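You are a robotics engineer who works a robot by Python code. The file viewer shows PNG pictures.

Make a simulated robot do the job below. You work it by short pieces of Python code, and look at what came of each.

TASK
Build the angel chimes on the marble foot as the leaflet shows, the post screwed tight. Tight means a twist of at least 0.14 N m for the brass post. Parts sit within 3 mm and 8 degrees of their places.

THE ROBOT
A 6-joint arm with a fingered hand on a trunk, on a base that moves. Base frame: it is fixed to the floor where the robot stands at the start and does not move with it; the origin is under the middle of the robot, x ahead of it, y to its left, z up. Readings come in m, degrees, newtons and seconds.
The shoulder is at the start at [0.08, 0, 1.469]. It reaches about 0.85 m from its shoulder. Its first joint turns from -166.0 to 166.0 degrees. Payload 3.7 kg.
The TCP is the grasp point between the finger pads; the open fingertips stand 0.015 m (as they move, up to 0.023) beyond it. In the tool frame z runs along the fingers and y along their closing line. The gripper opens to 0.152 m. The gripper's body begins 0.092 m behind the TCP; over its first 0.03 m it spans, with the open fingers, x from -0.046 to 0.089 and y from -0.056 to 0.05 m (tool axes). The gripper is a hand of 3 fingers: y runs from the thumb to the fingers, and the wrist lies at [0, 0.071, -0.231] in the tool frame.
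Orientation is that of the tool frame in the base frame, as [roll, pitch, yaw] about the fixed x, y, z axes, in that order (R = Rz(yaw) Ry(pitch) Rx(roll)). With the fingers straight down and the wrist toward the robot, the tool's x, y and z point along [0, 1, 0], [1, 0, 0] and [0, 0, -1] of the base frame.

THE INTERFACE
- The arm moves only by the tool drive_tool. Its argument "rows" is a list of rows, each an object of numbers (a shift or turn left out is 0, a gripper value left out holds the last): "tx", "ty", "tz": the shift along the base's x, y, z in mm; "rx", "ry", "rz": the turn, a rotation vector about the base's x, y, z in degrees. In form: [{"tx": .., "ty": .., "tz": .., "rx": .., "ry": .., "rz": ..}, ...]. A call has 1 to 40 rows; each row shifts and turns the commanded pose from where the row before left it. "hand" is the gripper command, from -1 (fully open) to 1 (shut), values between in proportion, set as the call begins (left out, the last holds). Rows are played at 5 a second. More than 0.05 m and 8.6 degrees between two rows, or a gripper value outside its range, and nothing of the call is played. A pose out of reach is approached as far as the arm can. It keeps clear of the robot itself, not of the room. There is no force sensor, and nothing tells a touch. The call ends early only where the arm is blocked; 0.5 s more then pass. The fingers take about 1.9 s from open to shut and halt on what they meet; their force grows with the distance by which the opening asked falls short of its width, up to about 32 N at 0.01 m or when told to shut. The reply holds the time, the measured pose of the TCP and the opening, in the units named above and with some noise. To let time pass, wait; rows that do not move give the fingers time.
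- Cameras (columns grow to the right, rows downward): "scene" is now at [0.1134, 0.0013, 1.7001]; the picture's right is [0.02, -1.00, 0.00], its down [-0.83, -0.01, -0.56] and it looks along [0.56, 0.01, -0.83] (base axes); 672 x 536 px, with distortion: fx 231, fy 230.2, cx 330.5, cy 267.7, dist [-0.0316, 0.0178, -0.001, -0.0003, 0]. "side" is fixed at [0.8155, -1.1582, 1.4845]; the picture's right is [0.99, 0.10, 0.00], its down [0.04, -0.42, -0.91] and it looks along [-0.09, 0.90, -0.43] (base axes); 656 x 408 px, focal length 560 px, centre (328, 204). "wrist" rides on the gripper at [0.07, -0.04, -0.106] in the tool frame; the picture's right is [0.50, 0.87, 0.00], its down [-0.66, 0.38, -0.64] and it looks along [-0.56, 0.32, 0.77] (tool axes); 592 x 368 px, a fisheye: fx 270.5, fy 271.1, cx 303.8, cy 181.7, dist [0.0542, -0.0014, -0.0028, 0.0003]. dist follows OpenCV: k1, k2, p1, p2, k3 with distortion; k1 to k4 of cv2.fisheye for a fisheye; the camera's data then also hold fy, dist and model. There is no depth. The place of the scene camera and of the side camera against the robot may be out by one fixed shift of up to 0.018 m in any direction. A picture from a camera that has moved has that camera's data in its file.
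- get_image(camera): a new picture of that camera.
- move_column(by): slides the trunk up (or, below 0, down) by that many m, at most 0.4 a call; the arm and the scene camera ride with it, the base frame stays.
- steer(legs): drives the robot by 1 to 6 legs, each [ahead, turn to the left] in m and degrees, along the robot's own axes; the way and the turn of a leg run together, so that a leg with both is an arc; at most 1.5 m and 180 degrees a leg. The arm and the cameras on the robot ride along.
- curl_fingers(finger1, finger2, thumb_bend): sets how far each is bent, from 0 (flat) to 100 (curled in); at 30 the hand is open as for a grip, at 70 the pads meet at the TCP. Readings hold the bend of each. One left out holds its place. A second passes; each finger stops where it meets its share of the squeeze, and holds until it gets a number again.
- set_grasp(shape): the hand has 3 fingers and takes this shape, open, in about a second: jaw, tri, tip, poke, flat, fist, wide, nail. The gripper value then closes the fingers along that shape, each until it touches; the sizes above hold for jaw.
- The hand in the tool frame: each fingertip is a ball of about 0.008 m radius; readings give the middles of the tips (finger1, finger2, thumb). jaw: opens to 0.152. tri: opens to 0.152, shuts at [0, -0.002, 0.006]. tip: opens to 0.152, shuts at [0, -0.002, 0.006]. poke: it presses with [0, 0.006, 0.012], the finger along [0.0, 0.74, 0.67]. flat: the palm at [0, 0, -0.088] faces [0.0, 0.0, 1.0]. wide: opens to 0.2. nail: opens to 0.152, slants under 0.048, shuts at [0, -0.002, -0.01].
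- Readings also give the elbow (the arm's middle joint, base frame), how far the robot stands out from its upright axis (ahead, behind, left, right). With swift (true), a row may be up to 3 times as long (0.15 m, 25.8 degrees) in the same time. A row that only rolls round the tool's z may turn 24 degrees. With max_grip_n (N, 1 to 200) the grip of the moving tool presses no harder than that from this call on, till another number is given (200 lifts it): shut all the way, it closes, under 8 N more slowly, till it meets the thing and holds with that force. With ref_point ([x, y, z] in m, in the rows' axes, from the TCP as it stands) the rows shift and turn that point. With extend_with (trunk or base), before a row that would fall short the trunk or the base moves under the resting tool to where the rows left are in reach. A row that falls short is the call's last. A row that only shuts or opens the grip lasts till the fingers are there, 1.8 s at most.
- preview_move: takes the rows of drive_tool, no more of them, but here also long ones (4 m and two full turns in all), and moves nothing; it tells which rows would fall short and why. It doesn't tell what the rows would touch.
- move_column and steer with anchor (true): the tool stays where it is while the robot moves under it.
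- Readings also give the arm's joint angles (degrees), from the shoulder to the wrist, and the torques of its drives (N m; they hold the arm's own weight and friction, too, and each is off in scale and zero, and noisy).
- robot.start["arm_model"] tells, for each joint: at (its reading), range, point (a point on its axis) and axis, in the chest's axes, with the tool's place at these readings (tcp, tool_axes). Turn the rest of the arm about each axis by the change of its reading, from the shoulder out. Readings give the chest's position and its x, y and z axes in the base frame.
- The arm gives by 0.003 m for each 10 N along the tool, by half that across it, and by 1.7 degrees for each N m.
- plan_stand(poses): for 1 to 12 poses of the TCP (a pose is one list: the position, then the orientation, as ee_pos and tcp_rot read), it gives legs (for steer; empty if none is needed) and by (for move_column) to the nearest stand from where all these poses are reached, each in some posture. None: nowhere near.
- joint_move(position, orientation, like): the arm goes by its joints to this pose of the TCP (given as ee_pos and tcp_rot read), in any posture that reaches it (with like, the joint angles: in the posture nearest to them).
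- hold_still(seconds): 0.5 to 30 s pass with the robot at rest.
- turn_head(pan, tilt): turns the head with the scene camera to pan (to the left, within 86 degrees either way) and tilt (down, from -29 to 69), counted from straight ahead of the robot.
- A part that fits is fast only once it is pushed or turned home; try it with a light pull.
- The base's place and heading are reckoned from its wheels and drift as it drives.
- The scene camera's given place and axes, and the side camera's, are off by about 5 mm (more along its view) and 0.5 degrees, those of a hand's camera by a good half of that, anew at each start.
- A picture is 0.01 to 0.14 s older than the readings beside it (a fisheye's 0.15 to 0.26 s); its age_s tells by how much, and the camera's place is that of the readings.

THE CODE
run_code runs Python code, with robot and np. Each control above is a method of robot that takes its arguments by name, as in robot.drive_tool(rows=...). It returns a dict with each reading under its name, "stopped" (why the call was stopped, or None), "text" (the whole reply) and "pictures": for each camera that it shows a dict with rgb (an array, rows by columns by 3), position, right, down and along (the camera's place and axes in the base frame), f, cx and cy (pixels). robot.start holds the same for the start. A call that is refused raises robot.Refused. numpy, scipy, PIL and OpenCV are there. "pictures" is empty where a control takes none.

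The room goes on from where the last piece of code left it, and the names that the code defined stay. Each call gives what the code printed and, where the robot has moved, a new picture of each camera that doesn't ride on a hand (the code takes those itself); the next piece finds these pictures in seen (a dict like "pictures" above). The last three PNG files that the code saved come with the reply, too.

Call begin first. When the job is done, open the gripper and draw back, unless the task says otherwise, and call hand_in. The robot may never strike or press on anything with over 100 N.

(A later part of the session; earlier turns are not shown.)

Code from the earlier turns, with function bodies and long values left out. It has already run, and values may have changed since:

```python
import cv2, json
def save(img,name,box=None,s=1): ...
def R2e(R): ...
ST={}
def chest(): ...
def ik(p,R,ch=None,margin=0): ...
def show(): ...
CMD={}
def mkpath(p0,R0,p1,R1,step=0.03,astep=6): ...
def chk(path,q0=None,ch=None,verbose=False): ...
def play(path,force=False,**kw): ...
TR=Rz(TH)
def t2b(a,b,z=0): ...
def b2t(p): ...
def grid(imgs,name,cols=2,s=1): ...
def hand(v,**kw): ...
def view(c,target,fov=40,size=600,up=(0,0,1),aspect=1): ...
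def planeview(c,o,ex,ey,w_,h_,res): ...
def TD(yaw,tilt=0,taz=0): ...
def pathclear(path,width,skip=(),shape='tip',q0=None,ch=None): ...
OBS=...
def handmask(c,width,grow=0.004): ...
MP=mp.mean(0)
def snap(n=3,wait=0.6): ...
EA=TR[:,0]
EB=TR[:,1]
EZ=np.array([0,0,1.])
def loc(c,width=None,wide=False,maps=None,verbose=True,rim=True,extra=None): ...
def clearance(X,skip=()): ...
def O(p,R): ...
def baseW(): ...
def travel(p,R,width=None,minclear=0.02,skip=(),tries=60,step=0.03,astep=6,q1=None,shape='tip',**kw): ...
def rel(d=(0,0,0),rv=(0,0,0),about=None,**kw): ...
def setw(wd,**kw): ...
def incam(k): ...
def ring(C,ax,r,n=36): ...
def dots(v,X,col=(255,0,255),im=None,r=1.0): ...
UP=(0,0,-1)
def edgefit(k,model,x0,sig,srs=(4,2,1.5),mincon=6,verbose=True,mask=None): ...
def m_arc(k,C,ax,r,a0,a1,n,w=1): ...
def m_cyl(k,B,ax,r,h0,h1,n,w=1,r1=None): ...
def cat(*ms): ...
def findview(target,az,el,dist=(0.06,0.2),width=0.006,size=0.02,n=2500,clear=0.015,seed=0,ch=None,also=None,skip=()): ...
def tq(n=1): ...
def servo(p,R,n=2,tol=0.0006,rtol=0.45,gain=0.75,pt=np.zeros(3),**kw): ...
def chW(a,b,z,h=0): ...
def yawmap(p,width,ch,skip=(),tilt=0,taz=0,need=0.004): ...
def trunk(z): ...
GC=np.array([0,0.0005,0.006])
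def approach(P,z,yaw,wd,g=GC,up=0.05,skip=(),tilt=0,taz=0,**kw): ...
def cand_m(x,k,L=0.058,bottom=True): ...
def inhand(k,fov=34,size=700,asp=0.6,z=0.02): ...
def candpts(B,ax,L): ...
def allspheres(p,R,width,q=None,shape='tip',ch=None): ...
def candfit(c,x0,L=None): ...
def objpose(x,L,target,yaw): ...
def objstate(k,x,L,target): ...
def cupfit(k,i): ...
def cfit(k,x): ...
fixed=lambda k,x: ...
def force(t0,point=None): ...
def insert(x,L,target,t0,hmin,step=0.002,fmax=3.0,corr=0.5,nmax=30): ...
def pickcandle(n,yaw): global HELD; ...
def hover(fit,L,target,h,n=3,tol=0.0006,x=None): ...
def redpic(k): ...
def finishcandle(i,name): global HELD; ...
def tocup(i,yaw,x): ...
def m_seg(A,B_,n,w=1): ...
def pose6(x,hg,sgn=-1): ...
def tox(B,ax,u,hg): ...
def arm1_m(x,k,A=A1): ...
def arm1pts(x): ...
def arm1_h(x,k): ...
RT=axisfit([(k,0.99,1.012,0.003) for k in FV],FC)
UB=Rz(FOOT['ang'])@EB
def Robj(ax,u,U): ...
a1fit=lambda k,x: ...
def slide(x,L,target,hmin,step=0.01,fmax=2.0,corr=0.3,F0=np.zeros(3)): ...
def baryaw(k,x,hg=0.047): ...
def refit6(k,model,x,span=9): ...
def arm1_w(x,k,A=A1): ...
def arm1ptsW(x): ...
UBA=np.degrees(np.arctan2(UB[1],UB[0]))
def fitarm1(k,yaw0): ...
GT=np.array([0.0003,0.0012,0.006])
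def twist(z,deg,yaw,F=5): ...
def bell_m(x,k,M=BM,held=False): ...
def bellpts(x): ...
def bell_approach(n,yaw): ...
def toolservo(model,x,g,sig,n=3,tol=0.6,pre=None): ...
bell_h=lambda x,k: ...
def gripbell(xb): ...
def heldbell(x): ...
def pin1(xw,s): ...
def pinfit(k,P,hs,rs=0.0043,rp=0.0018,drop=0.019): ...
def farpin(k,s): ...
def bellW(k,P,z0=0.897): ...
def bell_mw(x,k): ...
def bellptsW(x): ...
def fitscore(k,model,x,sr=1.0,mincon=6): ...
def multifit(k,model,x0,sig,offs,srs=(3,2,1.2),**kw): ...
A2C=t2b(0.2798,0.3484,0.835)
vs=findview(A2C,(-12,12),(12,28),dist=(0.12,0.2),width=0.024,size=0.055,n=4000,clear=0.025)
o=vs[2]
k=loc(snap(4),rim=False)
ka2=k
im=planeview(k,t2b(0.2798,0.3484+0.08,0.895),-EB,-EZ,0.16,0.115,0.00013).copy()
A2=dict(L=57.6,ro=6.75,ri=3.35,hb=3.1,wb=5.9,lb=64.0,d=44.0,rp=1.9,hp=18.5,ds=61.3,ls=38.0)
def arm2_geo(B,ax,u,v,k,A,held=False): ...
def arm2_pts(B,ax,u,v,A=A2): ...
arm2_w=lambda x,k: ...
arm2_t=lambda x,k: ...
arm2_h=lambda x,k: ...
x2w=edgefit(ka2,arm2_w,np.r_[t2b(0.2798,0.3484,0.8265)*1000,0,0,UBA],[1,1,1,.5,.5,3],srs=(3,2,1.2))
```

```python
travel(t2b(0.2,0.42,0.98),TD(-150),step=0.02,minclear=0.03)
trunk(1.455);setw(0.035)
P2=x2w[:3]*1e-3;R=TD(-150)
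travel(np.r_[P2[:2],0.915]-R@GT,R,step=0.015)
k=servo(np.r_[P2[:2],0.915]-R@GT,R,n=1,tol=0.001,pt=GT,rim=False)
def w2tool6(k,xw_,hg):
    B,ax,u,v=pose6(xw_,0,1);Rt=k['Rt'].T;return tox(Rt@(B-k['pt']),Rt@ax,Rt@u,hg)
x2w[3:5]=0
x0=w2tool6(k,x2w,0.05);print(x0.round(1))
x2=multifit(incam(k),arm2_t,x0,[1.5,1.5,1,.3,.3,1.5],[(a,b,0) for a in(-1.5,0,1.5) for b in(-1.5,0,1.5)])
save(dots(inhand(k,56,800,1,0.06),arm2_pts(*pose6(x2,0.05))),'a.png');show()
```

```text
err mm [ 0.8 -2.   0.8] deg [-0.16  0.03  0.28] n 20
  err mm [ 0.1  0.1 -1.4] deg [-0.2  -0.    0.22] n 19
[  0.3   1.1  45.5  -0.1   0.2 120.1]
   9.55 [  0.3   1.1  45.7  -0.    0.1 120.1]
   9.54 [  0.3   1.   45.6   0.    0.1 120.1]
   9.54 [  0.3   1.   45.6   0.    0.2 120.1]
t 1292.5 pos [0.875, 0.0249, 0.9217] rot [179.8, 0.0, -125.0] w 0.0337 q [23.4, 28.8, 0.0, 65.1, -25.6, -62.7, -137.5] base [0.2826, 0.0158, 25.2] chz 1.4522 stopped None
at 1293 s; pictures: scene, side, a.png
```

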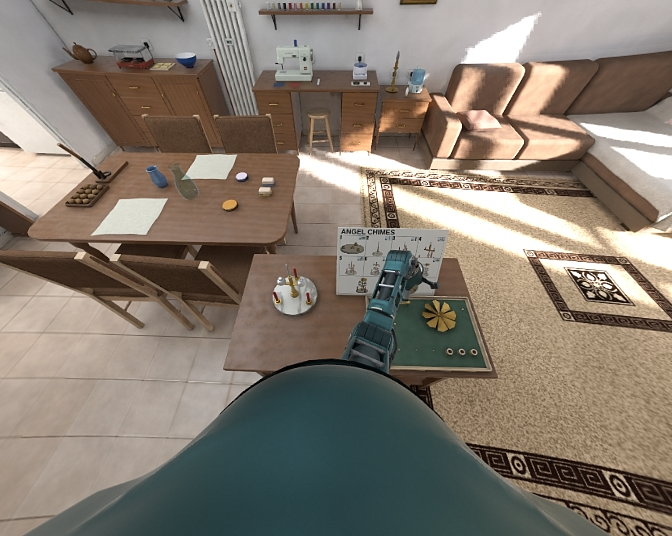

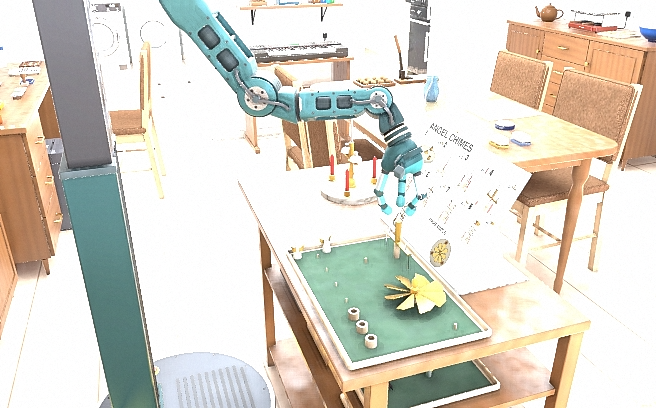

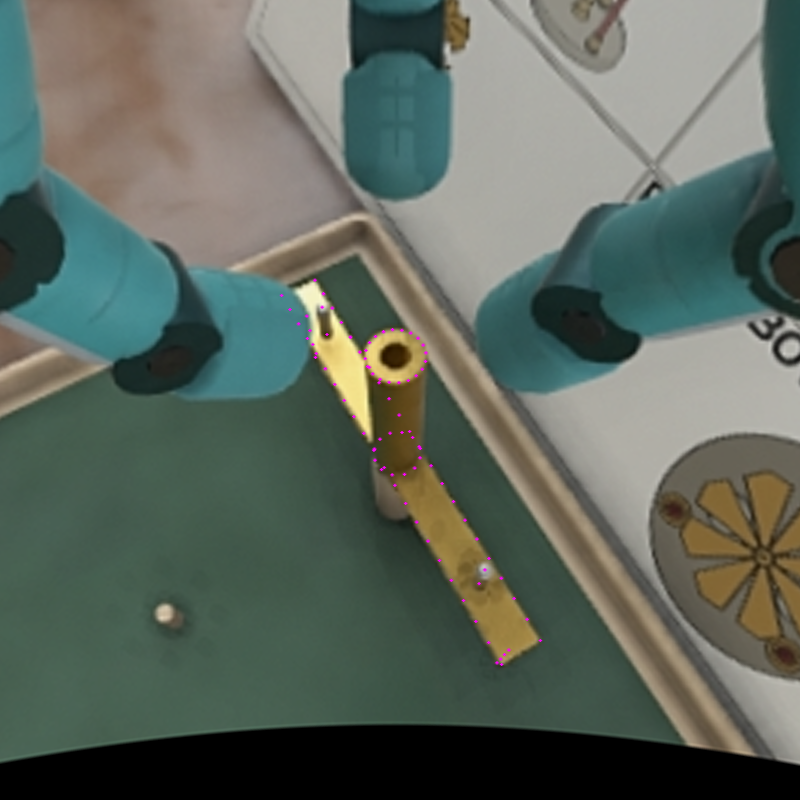

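```python
LASTK=[k]
sg=[1,1,0.7,.15,.15,0.7]
k,x2=toolservo(arm2_h,x2,[0.3,1.2,14],sg,n=1)
k,x2=toolservo(arm2_h,x2,[0.3,1.2,6],sg,n=3)
save(dots(inhand(k,56,800,1,0.04),arm2_pts(*pose6(x2,0.05))),'a.png');show()
```

```text
in tool [  1.8   1.7  14.3   0.2   0.3 120.1] predicted [ 2.1  1.5 14.2] z world 876.6
  in tool [ -0.5   1.8   6.4   0.2   0.3 120.1] predicted [-0.5  1.7  6.2] z world 876.4
  in tool [ -0.    0.8   6.3   0.2   0.3 120.1] predicted [-0.1  0.8  6.2] z world 876.3
t 1297.0 pos [0.8766, 0.0251, 0.8841] rot [179.8, 0.0, -125.0] w 0.0337 q [23.4, 30.0, 0.0, 54.2, -28.3, -54.1, -132.3] base [0.2826, 0.0158, 25.2] chz 1.4522 stopped None
at 1297 s; pictures: scene, side, a.png
```

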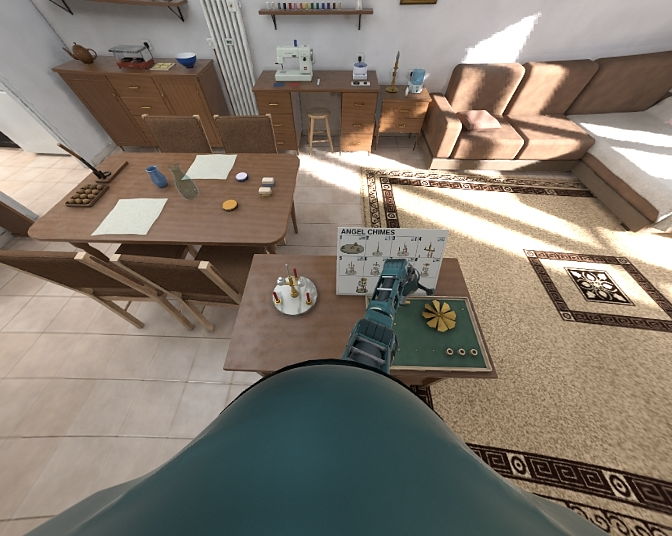

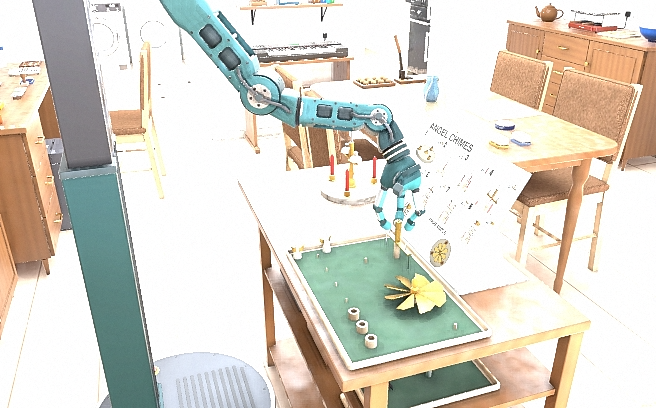

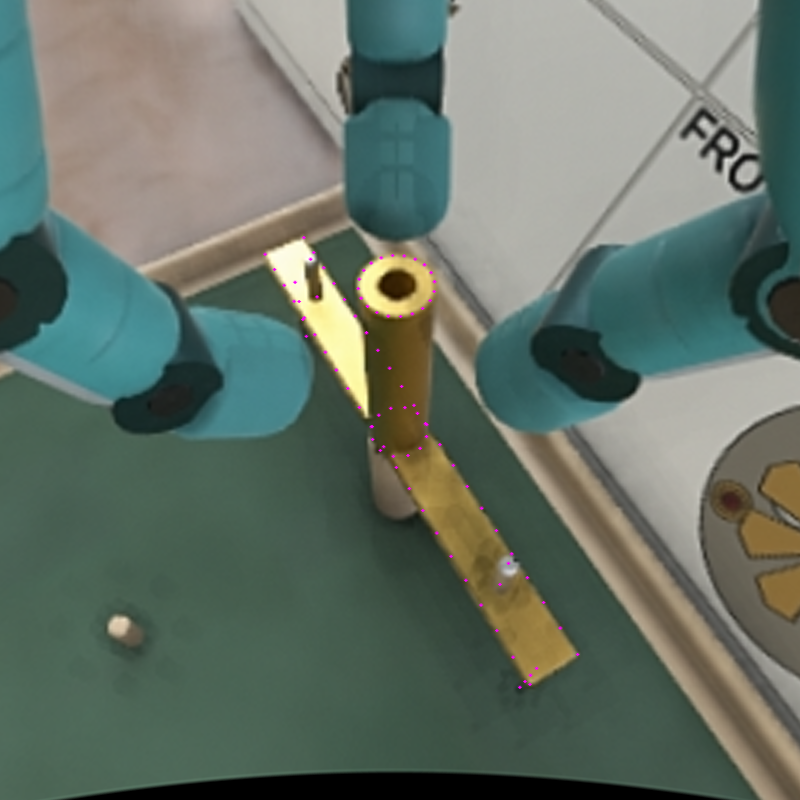

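```python
setw(0.022);hand(1,max_grip_n=8);print(ST['fingertips'],ST['gripper_width'])
kb=snap();xa=edgefit(incam(kb),arm2_h,x2,[1.5,1.5,0.7,2,2,3],srs=(4,2,1.2))
t0=tq(2)
for dz in(0.004,0.006,0.01):
    rel(EZ*dz,step=0.002);print(force(t0).round(1))
kc=snap();xa2=edgefit(incam(kc),arm2_h,xa,[1.5,1.5,0.7,2,2,3],srs=(4,2,1.2))
grid([dots(inhand(k_,56,650,1,0.04),arm2_pts(*pose6(x_,0.05))) for k_,x_ in((kb,xa),(kc,xa2))],'a.png');show()
```

```text
[[0.0098, 0.0053, 0.0073], [-0.0109, 0.0058, 0.0062], [0.0004, -0.0124, 0.0055]] 0.0085
edgefit 85 / 101 med px 0.18 [ -0.74   0.39   5.75  -0.68   0.06 119.39] sd [0.15 0.09 0.23 0.12 0.11 0.1 ]
[-0.  -0.1  0.4]
[0.  0.6 0.5]
[-0.2  0.1  0.5]
edgefit 81 / 101 med px 0.17 [ -0.72   0.35   5.63   0.51  -0.2  118.85] sd [0.16 0.1  0.23 0.12 0.11 0.1 ]
t 1306.3 pos [0.8758, 0.0247, 0.9015] rot [179.8, 0.0, -125.0] w 0.0089 q [23.5, 29.1, 0.0, 60.2, -26.8, -58.5, -135.2] base [0.2825, 0.0159, 25.2] chz 1.4522 stopped None
at 1306 s; pictures: scene, side, a.png
```

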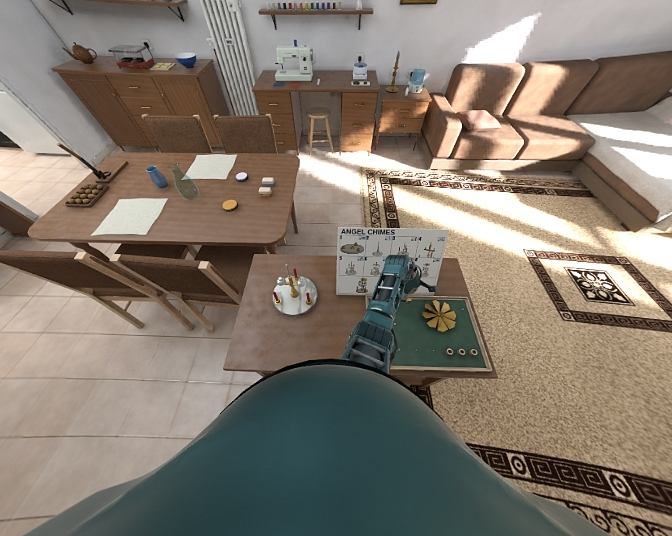

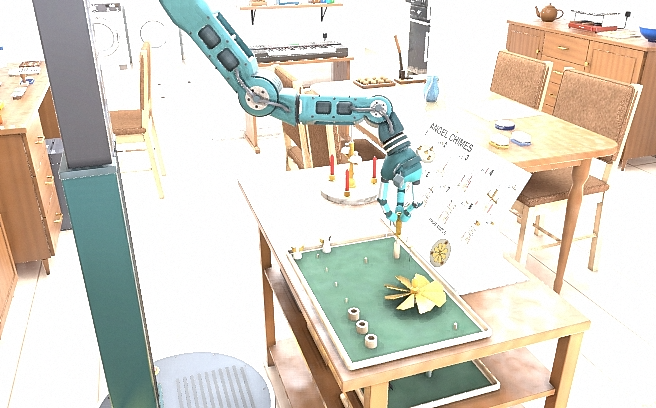

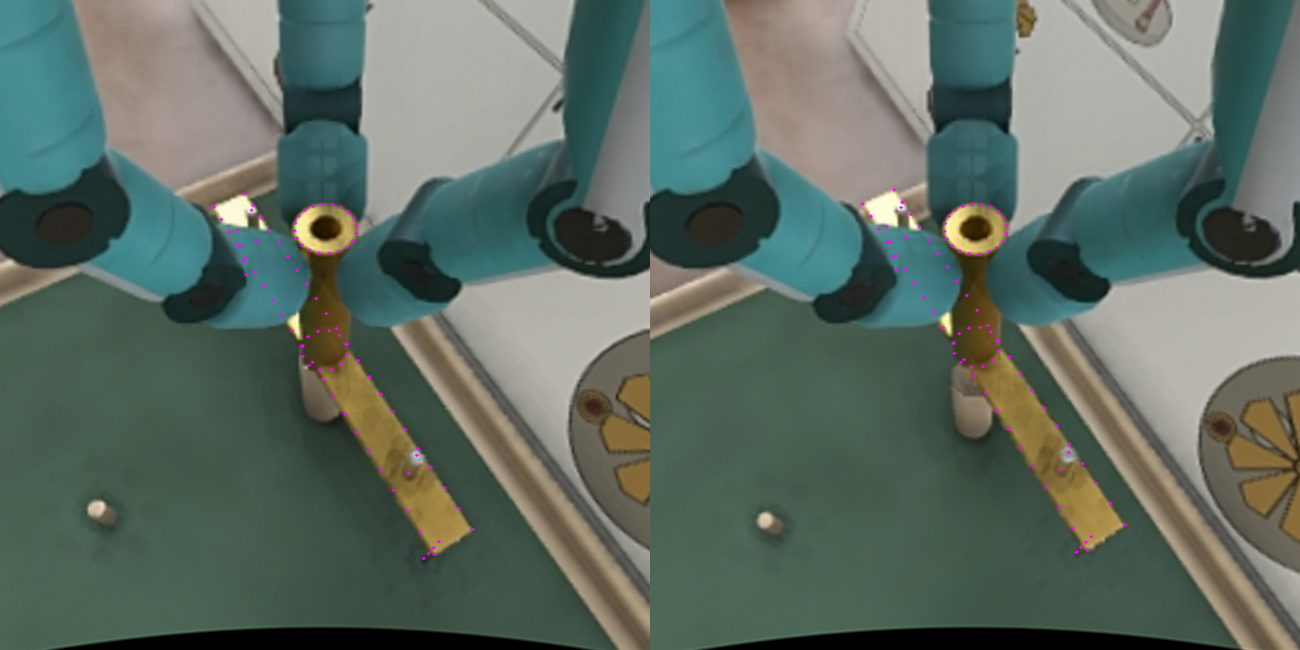

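```python
rel(EZ*0.015,step=0.004);rel(EZ*0.04,step=0.01)
rel(-EA*0.03,step=0.01)
kc=snap(4);x2=edgefit(incam(kc),arm2_h,xa2,[1.5,1.5,0.7,2,2,3],srs=(3,2,1.2))
OBS.pop('arm2');OBS['arm2t']=('c',0.28,0.349,0.007,0.78,0.845)
def heldarm2(x):
    B,ax,u,v=pose6(x,0.05);S=[np.r_[B+ax*h,0.007] for h in np.linspace(0.006,0.05,6)]+[np.r_[B+u*a+ax*0.002,0.006] for a in np.linspace(-0.06,0.06,17)]
    S+=[np.r_[B+s*u*0.0613-ax*h,0.0015] for s in(-1,1) for h in np.linspace(0.004,0.037,8)];return np.array(S)
HELD=heldarm2(x2)
save(dots(inhand(kc,56,800,1,0.04),arm2_pts(*pose6(x2,0.05))),'a.png');show()
B,ax,u,v=pose6(x2,0.05);R2=Robj(ax,u,UB);print(R2e(TR.T@R2))
for h in(0.03,0.003,-0.04,-0.08):
    po,Ro=O(RT+EZ*h-R2@B,R2);print(h,[q.round(0) for q in ik(po,Ro,None,1) if q[3]>10 and q[5]<0],clearance(allspheres(po,Ro,0.009),('post',)))
```

```text
edgefit 82 / 101 med px 0.16 [ -0.7    0.59   5.19   0.6   -0.47 119.01] sd [0.15 0.1  0.23 0.12 0.11 0.1 ]
t 1310.6 pos [0.8481, 0.0124, 0.9563] rot [179.7, -0.4, -125.0] w 0.0099 q [24.9, 23.9, 0.0, 81.0, -23.1, -72.4, -144.0] base [0.2825, 0.0159, 25.2] chz 1.4522 stopped None
[-179.5337   -0.5994 -151.3569]
0.03 [array([ -27.,   47.,    0.,   70.,  -44., -110., -110.])] (np.float64(0.0887580998069547), 'tubeA')
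0.003 [array([ -27.,   46.,    0.,   67.,  -43., -107., -107.])] (np.float64(0.06375690434142228), 'bellRk')
-0.04 [array([ -27.,   44.,    0.,   61.,  -41., -101., -102.])] (np.float64(0.02392564776412995), 'bellRk')
-0.08 [array([-27.,  43.,   0.,  54., -41., -95., -96.])] (np.float64(-0.004500000000000498), 'tubeA')
at 1311 s; pictures: scene, side, a.png
```

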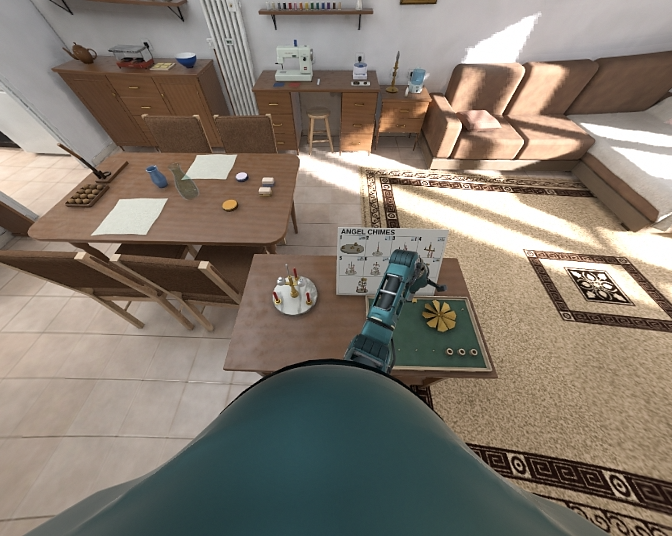

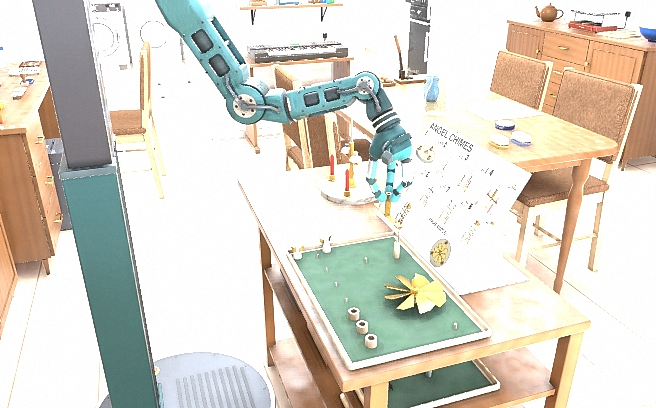

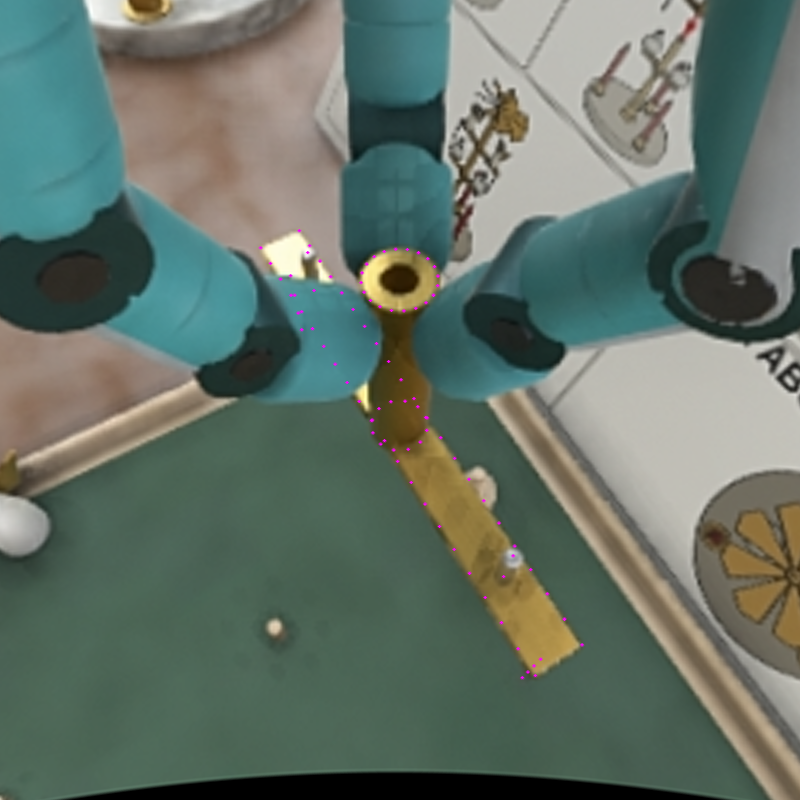

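```python
ph=RT+EZ*0.015-R2@B
wps=[(t2b(0.25,0.45,1.03),R2),(t2b(0.27,0.6,1.07),R2),(ph-EA*0.035,R2),(ph,R2)]
p0,R0=CMD['p'],CMD['R'];q=None;full=[]
for pw,Rw in wps:
    po,Ro=O(pw,Rw);seg=mkpath(p0,R0,po,Ro,0.02 if pw is not ph else 0.01);ok=chk(seg,q);print(ok,pathclear(seg,0.009,q0=q));q=ok[2];p0,R0=po,Ro;full.append((ok[0],seg))
```

```text
(True, 'margin 21 maxstep 4', array([  10.7519,   22.026 ,    0.    ,  100.5358,  -30.5506,  -94.0077, -139.4971])) (0.0526, 'arm2t', 1)
(True, 'margin 7 maxstep 3', array([ -10.3169,   28.1522,    0.    ,   99.6306,  -40.6123, -108.2494, -128.3276])) (0.0903, 'bellR', 7)
(True, 'margin 1 maxstep 3', array([ -28.7035,   40.9234,    0.    ,   79.9142,  -44.9739, -113.5544, -111.4049])) (0.0302, 'post', 8)
(True, 'margin 3 maxstep 3', array([ -26.8517,   46.4765,    0.    ,   68.5016,  -43.0021, -108.2006, -108.3116])) (0.0105, 'post', 3)
at 1311 s; pictures: none, as the robot has not moved
```

```python
for ok,seg in full[:3]: play(seg)
k=loc(snap(3));x2=edgefit(incam(k),arm2_h,x2,[.5,.5,.5,.7,.7,1.5],srs=(2,1.2));objstate(k,x2,0.05,RT)
assert (k['pt']+k['Rt']@pose6(x2,0.05)[0])[2]>RT[2]+0.008
play(full[3][1])
k=loc(snap(4));x2b=edgefit(incam(k),arm2_h,x2,[.5,.5,.5,.7,.7,1.5],srs=(2,1.2));objstate(k,x2,0.05,RT)
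print('bar yaw',baryaw(k,x2,0.05))
grid([dots(inhand(k,56,700,1,0.04),arm2_pts(*pose6(x2,0.05))),dots(view(k,RT,20,700,EZ),np.r_[ring(RT,EZ,0.0015,8),ring(RT-EZ*0.002,EZ,0.003,12)])],'a.png');show()
```

```text
loc 9 49 med 0.24 corr [-0.1  1.3  0.1  1.   0.3  0.1] sd [0.4 0.4 0.3 1.  1.  1.1]
edgefit 85 / 101 med px 0.13 [ -0.85   0.68   5.5    1.11   0.69 119.23] sd [0.14 0.09 0.21 0.11 0.11 0.09]
  bottom-target mm [-33.4   0.3  15. ] tilt [-0.75  0.56]
loc 3 40 med 0.18 corr [-0.7  0.1 -0.3 -0.   0.7 -0.1] sd [0.4 0.4 0.3 1.  1.  1.2]
edgefit 82 / 101 med px 0.11 [ -0.89   0.7    5.58   1.08   0.73 119.28] sd [0.14 0.09 0.22 0.11 0.11 0.09]
  bottom-target mm [ 0.7  2.  14.3] tilt [-0.81  0.6 ]
bar yaw -0.0778322757755235
t 1319.4 pos [0.7363, 0.4183, 1.0914] rot [-179.7, -0.7, -126.2] w 0.0096 q [-26.8, 46.5, 0.0, 68.3, -42.7, -108.2, -108.3] base [0.2825, 0.0159, 25.2] chz 1.4527 stopped None
at 1319 s; pictures: scene, side, a.png
```

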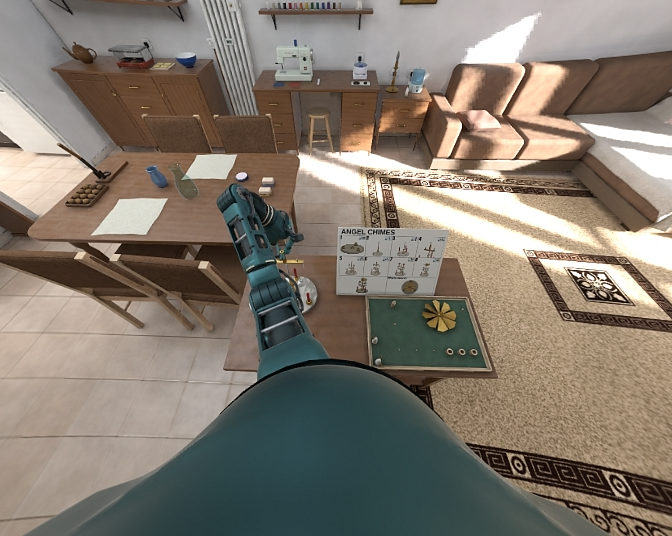

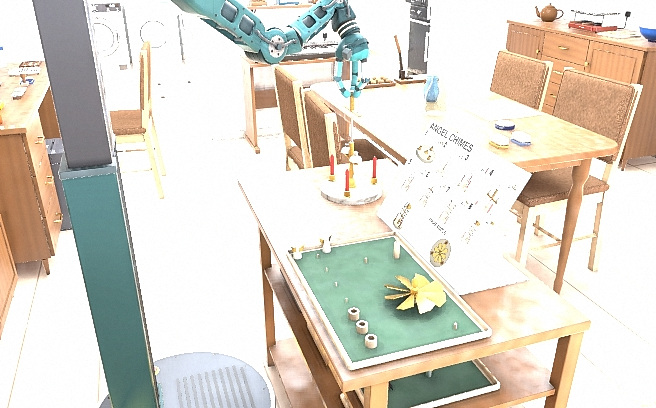

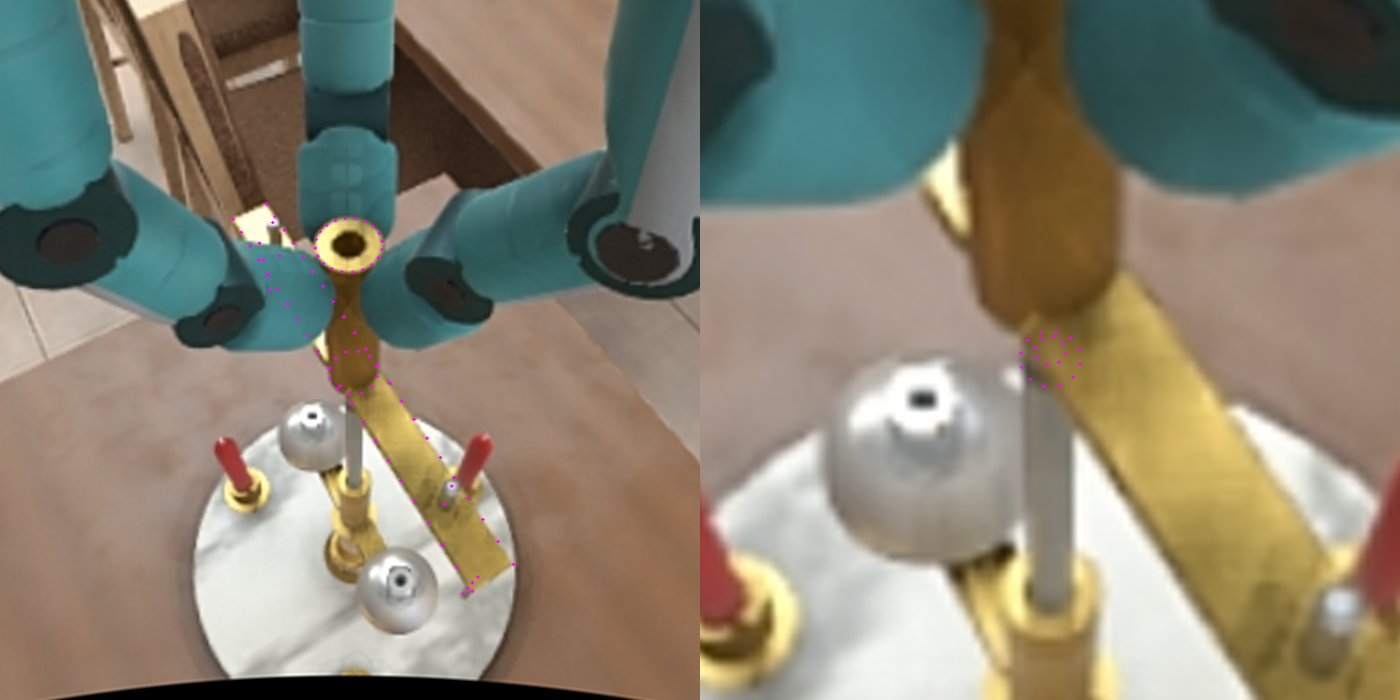

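```python
x2=(x2+x2b)/2;B,ax,u,v=pose6(x2,0.05);aw=k['Rt']@ax
rel(rv=np.degrees(np.cross(aw,EZ)),about=CMD['R']@B)
a2fit=lambda k,x:edgefit(incam(k),arm2_h,x,[.5,.5,.5,.7,.7,1.5],srs=(2,1.2),verbose=False)
k,x2,Bw,aw=hover(a2fit,0.05,RT,0.003,x=x2,tol=0.0005,n=4)
t0=tq(2)
k,d,F=insert(x2,0.05,RT,t0,-0.012,corr=0.4,fmax=1.5)
print(a2fit(k,x2).round(1),x2.round(1));show()
save(dots(inhand(k,56,700,1,0.04),arm2_pts(*pose6(x2,0.05))),'a.png')
```

```text
bottom-target mm [ 1.1  1.6 14.5] tilt [-0.37  0.07]
  bottom-target mm [-0.3 -0.8  3.4] tilt [-0.36  0.18]
  bottom-target mm [0.  0.3 3.9] tilt [-0.32  0.18]
  at [0.1 0.4 3.9] F [-0.   0.  -0.1]
  at [0.  0.7 1.5] F [-0.1  0.1  0.1]
  at [ 0.4  1.  -0.5] F [-0.1  0.1  0.2]
  at [-0.4 -0.3 -2.6] F [-0.1 -0.1 -0. ]
  at [ 0.7  0.  -4.3] F [-0.1 -0.1  0.4]
  at [ 0.   0.3 -6.8] F [-0.1  0.   0. ]
  at [-0.7  0.7 -8.5] F [-0.1  0.   0.1]
  at [ -0.4  -0.7 -10.9] F [-0.2 -0.1  0.1]
  at [ -0.    0.3 -12.1] F [-0.2  0.   0.3]
[ -0.8   0.6   5.7   0.9   0.9 119. ] [ -1.    0.8   5.7   1.1   0.8 119.3]
t 1338.1 pos [0.7378, 0.4169, 1.0642] rot [179.5, -0.9, -126.1] w 0.01 q [-26.4, 45.1, 0.0, 65.6, -41.2, -105.1, -105.7] base [0.2825, 0.016, 25.2] chz 1.4527 stopped None
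at 1338 s; pictures: scene, side, a.png
```

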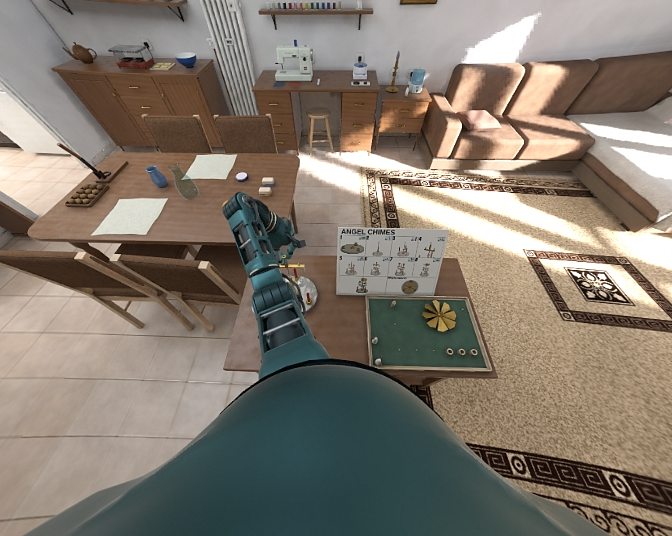

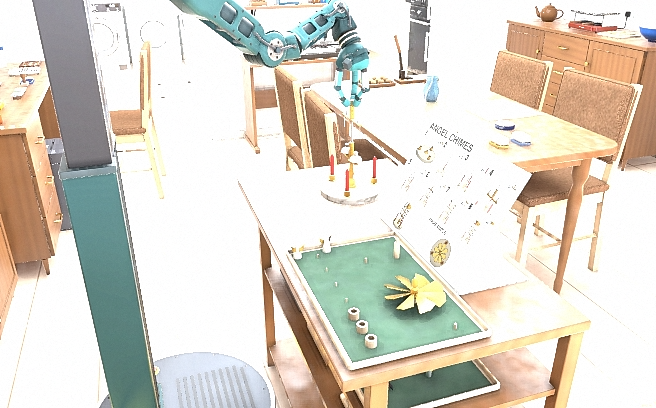

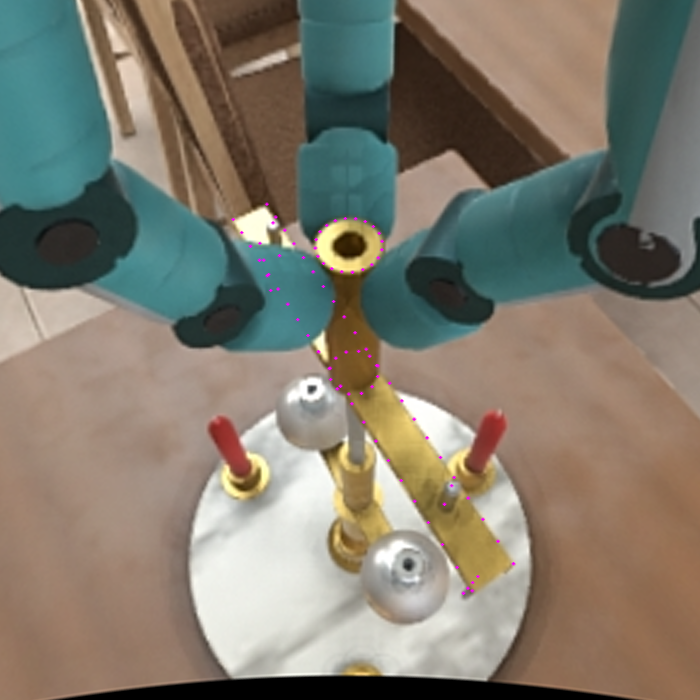

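```python
k,d,F=slide(x2,0.05,RT,-0.074,step=0.007,fmax=2.0,corr=0.3)
k=loc(snap(3),verbose=False);x2n=multifit(incam(k),arm2_h,x2,[.7,.7,.7,1,1,4],[(0,0,0,0,0,a) for a in(-6,-3,0,3,6)]);objstate(k,x2n,0.05,RT);print('bar yaw',baryaw(k,x2n,0.05))
save(dots(inhand(k,56,800,1,0.04),arm2_pts(*pose6(x2n,0.05))),'a.png');show()
```

```text
at [  0.1   0.4 -11.9] F [-0.1  0.1  0.1] tilt [-0.3  0.1]
  at [  0.3   0.7 -19.3] F [-0.  -0.   0.2] tilt [-0.3  0.3]
  at [ -1.1   0.6 -25.5] F [-0.1  0.1  0.3] tilt [-0.3  0.2]
  at [  0.6   0.2 -32.4] F [ 0.2 -0.2 -0.4] tilt [-0.3  0.2]
  at [ -0.5  -0.3 -39.6] F [-0.2  0.  -0. ] tilt [-0.3  0.1]
  at [  0.3   0.2 -46.3] F [ 0.3  0.2 -0.3] tilt [-0.3  0.2]
  at [ -0.1   0.1 -53.8] F [-0.6 -0.   0.3] tilt [-0.2  0.1]
  at [ -0.4   0.4 -61.2] F [ 0.5  0.4 -0.2] tilt [0.2 0.2]
  at [ -0.4   0.5 -67.5] F [-0.6 -0.6  0.5] tilt [0.1 0.2]
  at [ -0.5   0.5 -74.8] F [0.1 0.1 0. ] tilt [0.2 0.3]
   7.55 [ -0.7   0.6   5.9   1.4   0.8 118.4]
   7.54 [ -0.7   0.6   5.9   1.4   0.8 118.4]
   6.42 [ -0.7   0.5   5.7   2.1   1.2 122. ]
  bottom-target mm [ -0.    0.5 -74.9] tilt [-0.09  0.16]
bar yaw 0.6550485499091331
t 1354.2 pos [0.7379, 0.4185, 1.0012] rot [179.4, -1.3, -126.1] w 0.0097 q [-26.3, 43.8, 0.0, 54.5, -39.5, -95.9, -97.8] base [0.2825, 0.016, 25.2] chz 1.4527 stopped None
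at 1354 s; pictures: scene, side, a.png
```

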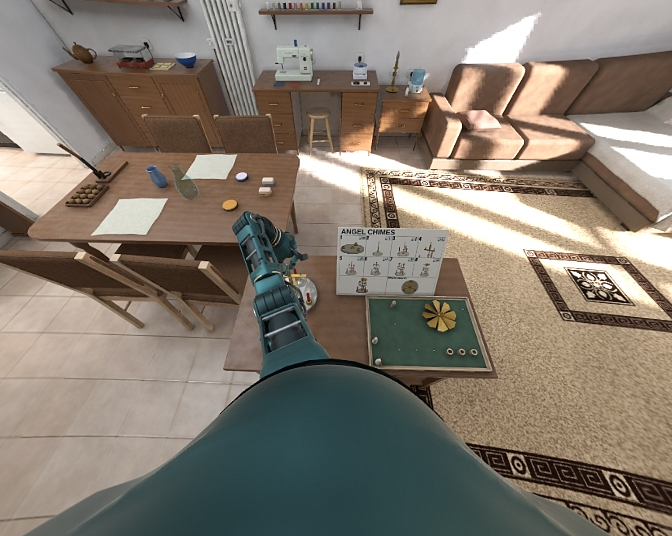

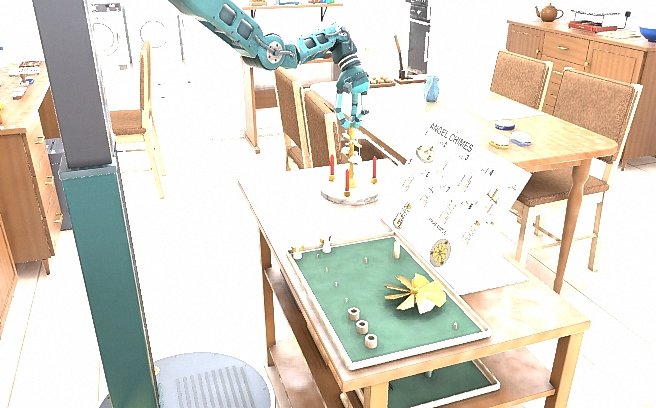

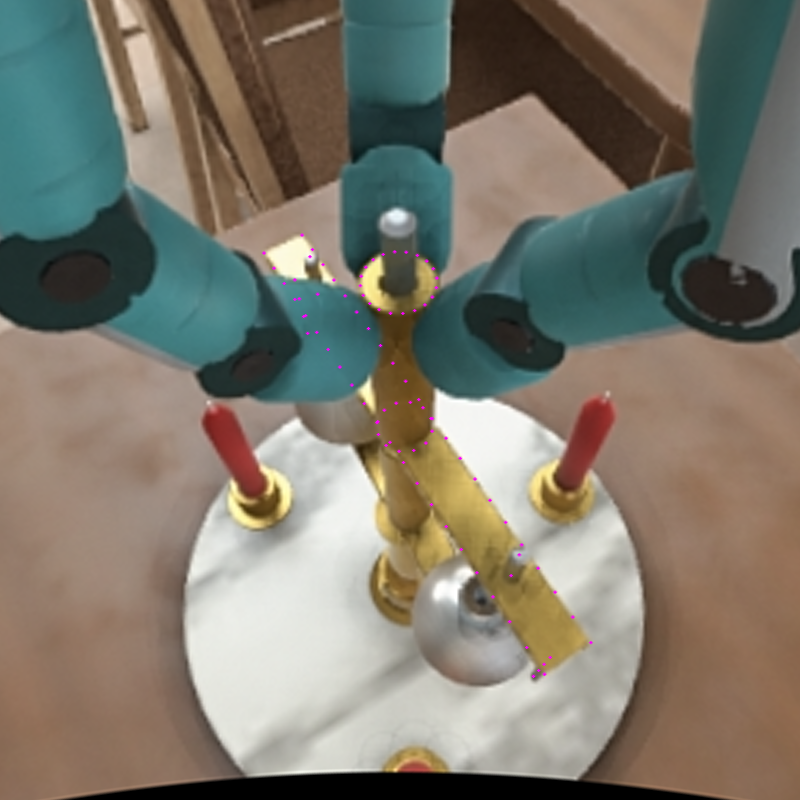

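```python
x2=x2n;B=pose6(x2,0.05)[0]
rel(rv=(0,0,-1.0),about=CMD['R']@B)
t0=tq(2)
k,d,F=insert(x2,0.05,RT,t0,-0.083,step=0.0015,corr=0.2,fmax=1.2,nmax=9)
x2n=a2fit(k,x2);objstate(k,x2n,0.05,RT);print('bar yaw',baryaw(k,x2n,0.05),x2n.round(1))
```

```text
at [  0.   -0.5 -74.3] F [-0.   0.1 -0.1]
  at [ -0.7  -0.4 -75.7] F [-0.7 -0.2 -0.5]
  at [ -0.1  -0.9 -77.4] F [ 0.3 -0.6 -0.1]
  at [  0.2  -0.7 -78.2] F [-0.1 -0.   0.3]
  at [  0.6  -0.3 -79.7] F [ 0.6  0.  -0.6]
  at [  0.5  -0.8 -80.2] F [ 0.1 -1.3 -3.7]
  bottom-target mm [  0.4  -0.5 -79.9] tilt [-0.05  0.02]
bar yaw -0.16393984056945646 [ -0.8   0.8   5.6   1.3   0.7 118.3]
at 1364 s; pictures: scene, side
```

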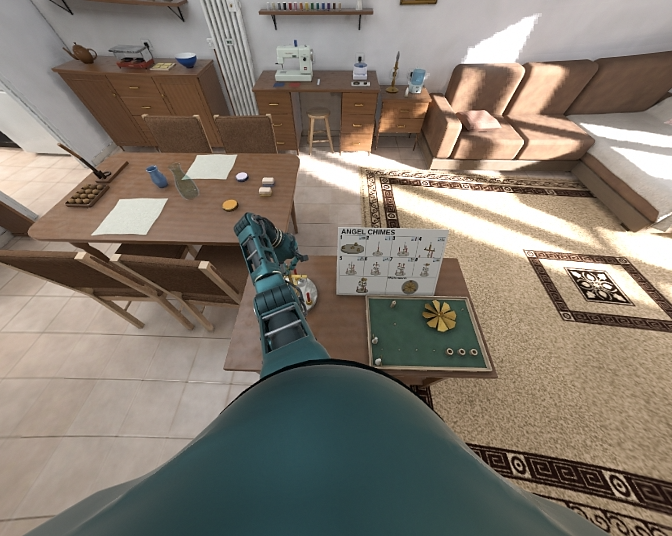

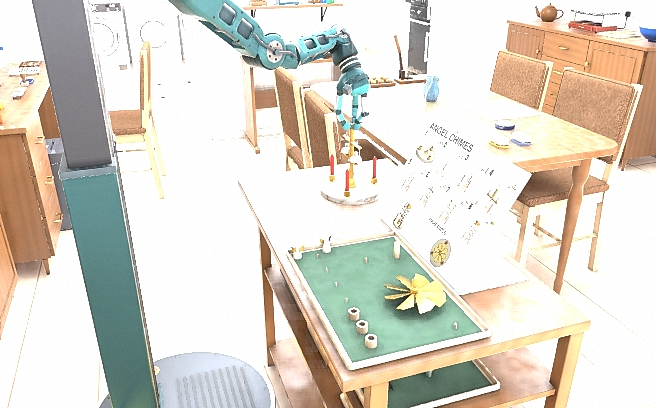

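```python
setw(0.024);setw(0.035);HELD=np.zeros((0,4))
SEAT2=np.r_[RT[:2],0.9405]
def fitarm2(k,yaw0,span=(0,)):
    m=handmask(k['raw'],k['raw']['width'],0.001)
    x=multifit(k,arm2_w,np.r_[SEAT2*1000,0,0,UBA+yaw0],[.5,.5,1,.5,.5,4],[(0,0,0,0,0,a) for a in span],srs=(3,2,1.2),mask=m)
    print('arm2 offset',(TR.T@(x[:3]-SEAT2*1000)).round(1),'tilt',x[3:5].round(1),'yaw %.1f'%(x[5]-UBA));return x
rel(EZ*0.045,step=0.01)
k=loc(snap(4));x2w=fitarm2(k,0,(-3,0,3))
OBS['barB']=('b',np.array([0.3236,0.7617,0.942]),np.array([0.006,0.065,0.002]))
OBS['tubeB']=('c',0.3236,0.7617,0.007,0.94,0.9985)
OBS['p2L']=('c',0.3236,0.7617+0.044,0.002,0.94,0.9595);OBS['p2R']=('c',0.3236,0.7617-0.044,0.002,0.94,0.9595)
OBS['stL']=('c',0.3236,0.7617+0.0613,0.0015,0.90,0.94);OBS['stR']=('c',0.3236,0.7617-0.0613,0.0015,0.90,0.94)
save(dots(view(k,SEAT2,56,800,EZ),arm2_pts(*pose6(x2w,0,1))),'a.png');show()
```

```text
loc 6 39 med 0.24 corr [ 0.3  1.2  0.1  0.9 -0.  -0.2] sd [0.4 0.4 0.3 1.  1.  1.1]
   7.99 [739.4 414.8 940.9  -0.2   0.2 114.2]
   7.99 [739.4 414.8 940.9  -0.2   0.2 114.2]
   7.97 [739.4 414.8 941.1  -0.3   0.2 114.2]
arm2 offset [ 0.3 -0.1  0.4] tilt [-0.2  0.2] yaw -0.2
t 1367.9 pos [0.7376, 0.4155, 1.0389] rot [179.3, -1.3, -127.1] w 0.0344 q [-26.1, 44.6, 0.0, 61.1, -40.4, -102.2, -102.0] base [0.2824, 0.0161, 25.2] chz 1.4526 stopped None
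at 1368 s; pictures: scene, side, a.png
```

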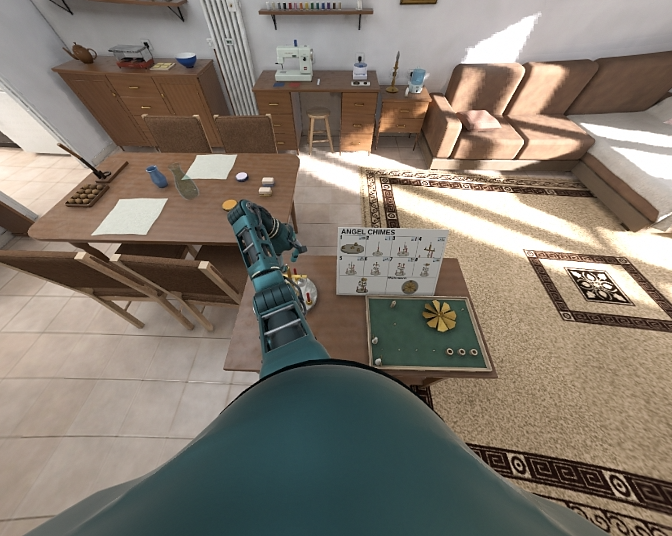

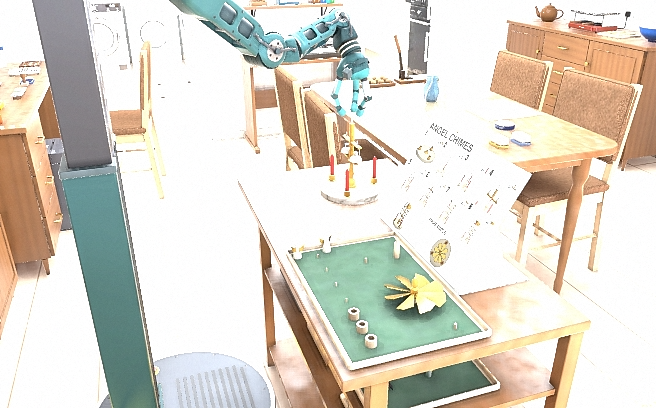

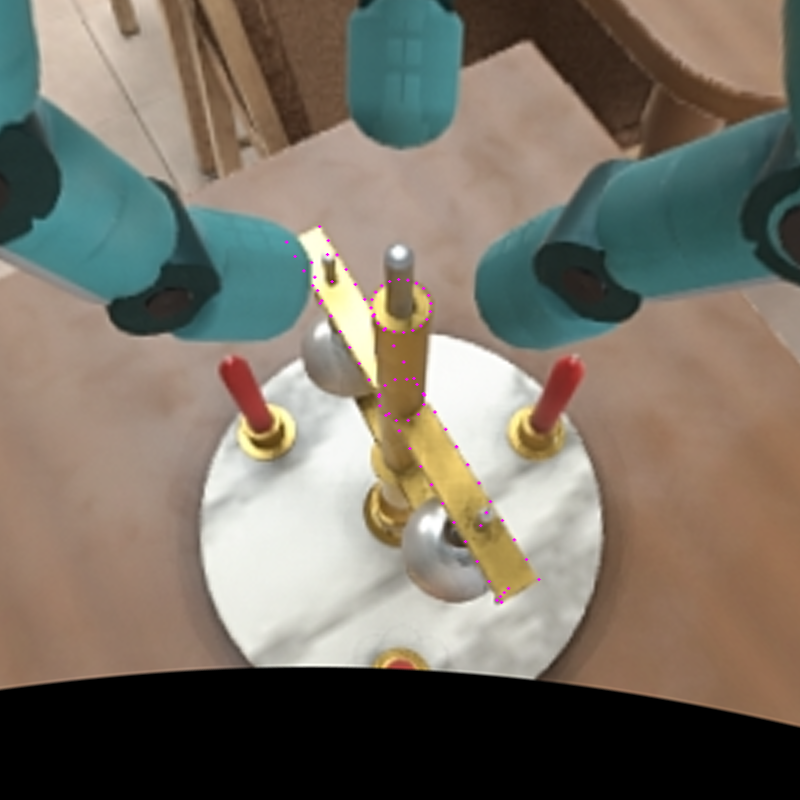

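```python
rel(EZ*0.02,step=0.01)
travel(t2b(0.25,0.62,1.05),TD(-150),step=0.025,minclear=0.025)
travel(t2b(0.2,0.52,0.99),TD(-150),step=0.025)
trunk(1.41)
AM=t2b(0.092,0.43,0.806)
for nm,p_ in(('ang1',t2b(0.1302,0.4338,0.83)),('ang2',t2b(0.0548,0.4275,0.83))):
    print(nm,yawmap(p_,0.035,chest(),(nm,)));print(nm,yawmap(p_+EZ*0.05,0.035,chest(),(nm,)))
for nm,s in(('L',1),('R',-1)):
  for z in(1.41,1.45):
    ch=(chest()[0]+EZ*(z-chest()[0][2]),chest()[1])
    print(nm,z,yawmap(t2b(0.3236,0.7617+s*0.044,0.983),0.02,ch,('p2L','p2R')),yawmap(t2b(0.3236,0.7617+s*0.044,1.02),0.02,ch,('p2L','p2R')))
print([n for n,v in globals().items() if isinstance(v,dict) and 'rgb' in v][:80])
```

```text
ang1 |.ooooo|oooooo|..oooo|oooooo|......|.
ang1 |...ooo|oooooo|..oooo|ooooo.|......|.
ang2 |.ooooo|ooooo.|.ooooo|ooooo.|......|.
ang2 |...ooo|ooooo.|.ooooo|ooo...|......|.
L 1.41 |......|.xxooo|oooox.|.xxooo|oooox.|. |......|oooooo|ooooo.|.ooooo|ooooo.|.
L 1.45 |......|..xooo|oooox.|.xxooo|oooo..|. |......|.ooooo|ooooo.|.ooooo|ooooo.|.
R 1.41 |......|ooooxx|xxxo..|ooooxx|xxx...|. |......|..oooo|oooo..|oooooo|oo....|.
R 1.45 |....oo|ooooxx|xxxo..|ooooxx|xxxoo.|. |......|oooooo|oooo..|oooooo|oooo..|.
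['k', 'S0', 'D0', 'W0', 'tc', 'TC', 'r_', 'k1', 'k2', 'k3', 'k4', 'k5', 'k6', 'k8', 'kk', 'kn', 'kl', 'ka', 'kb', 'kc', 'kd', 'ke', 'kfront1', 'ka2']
at 1374 s; pictures: scene, side
```

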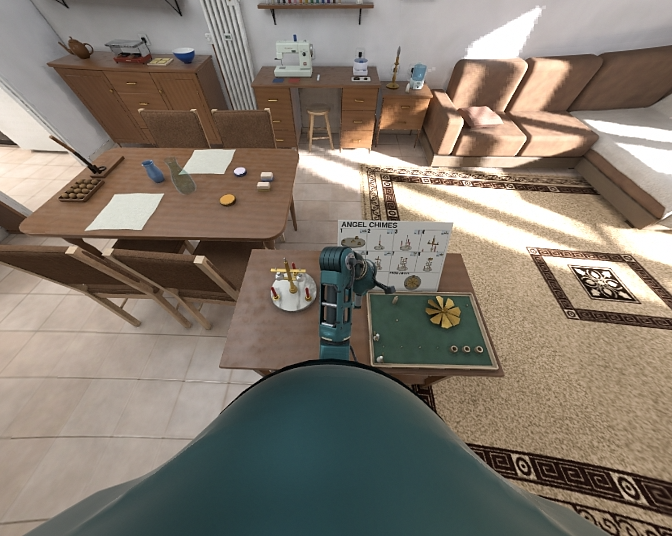

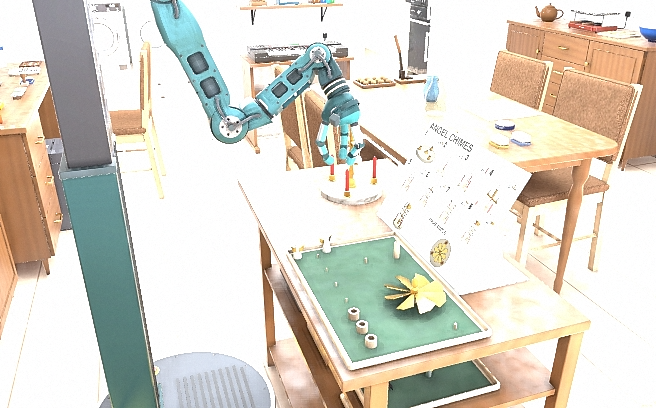

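```python
AN1=t2b(0.1302,0.4338,0.825);AN2=t2b(0.0548,0.4275,0.8257)
R=TD(-160);travel(AN1+EZ*0.06,R,step=0.02)
kA=loc(snap(4),rim=False)
travel(AN2+EZ*0.06,TD(-175),step=0.02)
kB=loc(snap(4),rim=False)
grid([view(kA,AN1-EZ*0.018,22,600,EZ)['rgb'],view(kB,AN2-EZ*0.018,22,600,EZ)['rgb']],'a.png')
VS={}
for nm,P_ in(('1',AN1),('2',AN2)):
  for az in(0,90,-90,180):
    vs=findview(P_-EZ*0.018,(az-35,az+35),(5,30),dist=(0.06,0.13),width=0.035,size=0.025,n=1500,clear=0.025);VS[nm,az]=vs
    print(nm,az,len(vs),[(round(o[1],3),b2t(o[2]+o[3]@MP).round(3)) for o in vs[:2]])
```

```text
loc 14 0 med 0.20 corr [-0.5 -0.8 -0.4  0.5  0.9 -1.1] sd [0.3 0.3 0.3 0.7 1.  1. ]
loc 14 0 med 0.36 corr [-0.9  0.6 -0.1  1.2  0.5 -0.2] sd [0.4 0.4 0.4 0.9 1.  1. ]
1 0 1 [(0.129, array([0.031, 0.5  , 0.857]))]
1 90 0 []
1 -90 1 [(0.128, array([0.141, 0.556, 0.845]))]
1 180 0 []
2 0 1 [(0.129, array([-0.044,  0.493,  0.858]))]
2 90 0 []
2 -90 0 []
2 180 0 []
at 1378 s; pictures: scene, side, a.png
```

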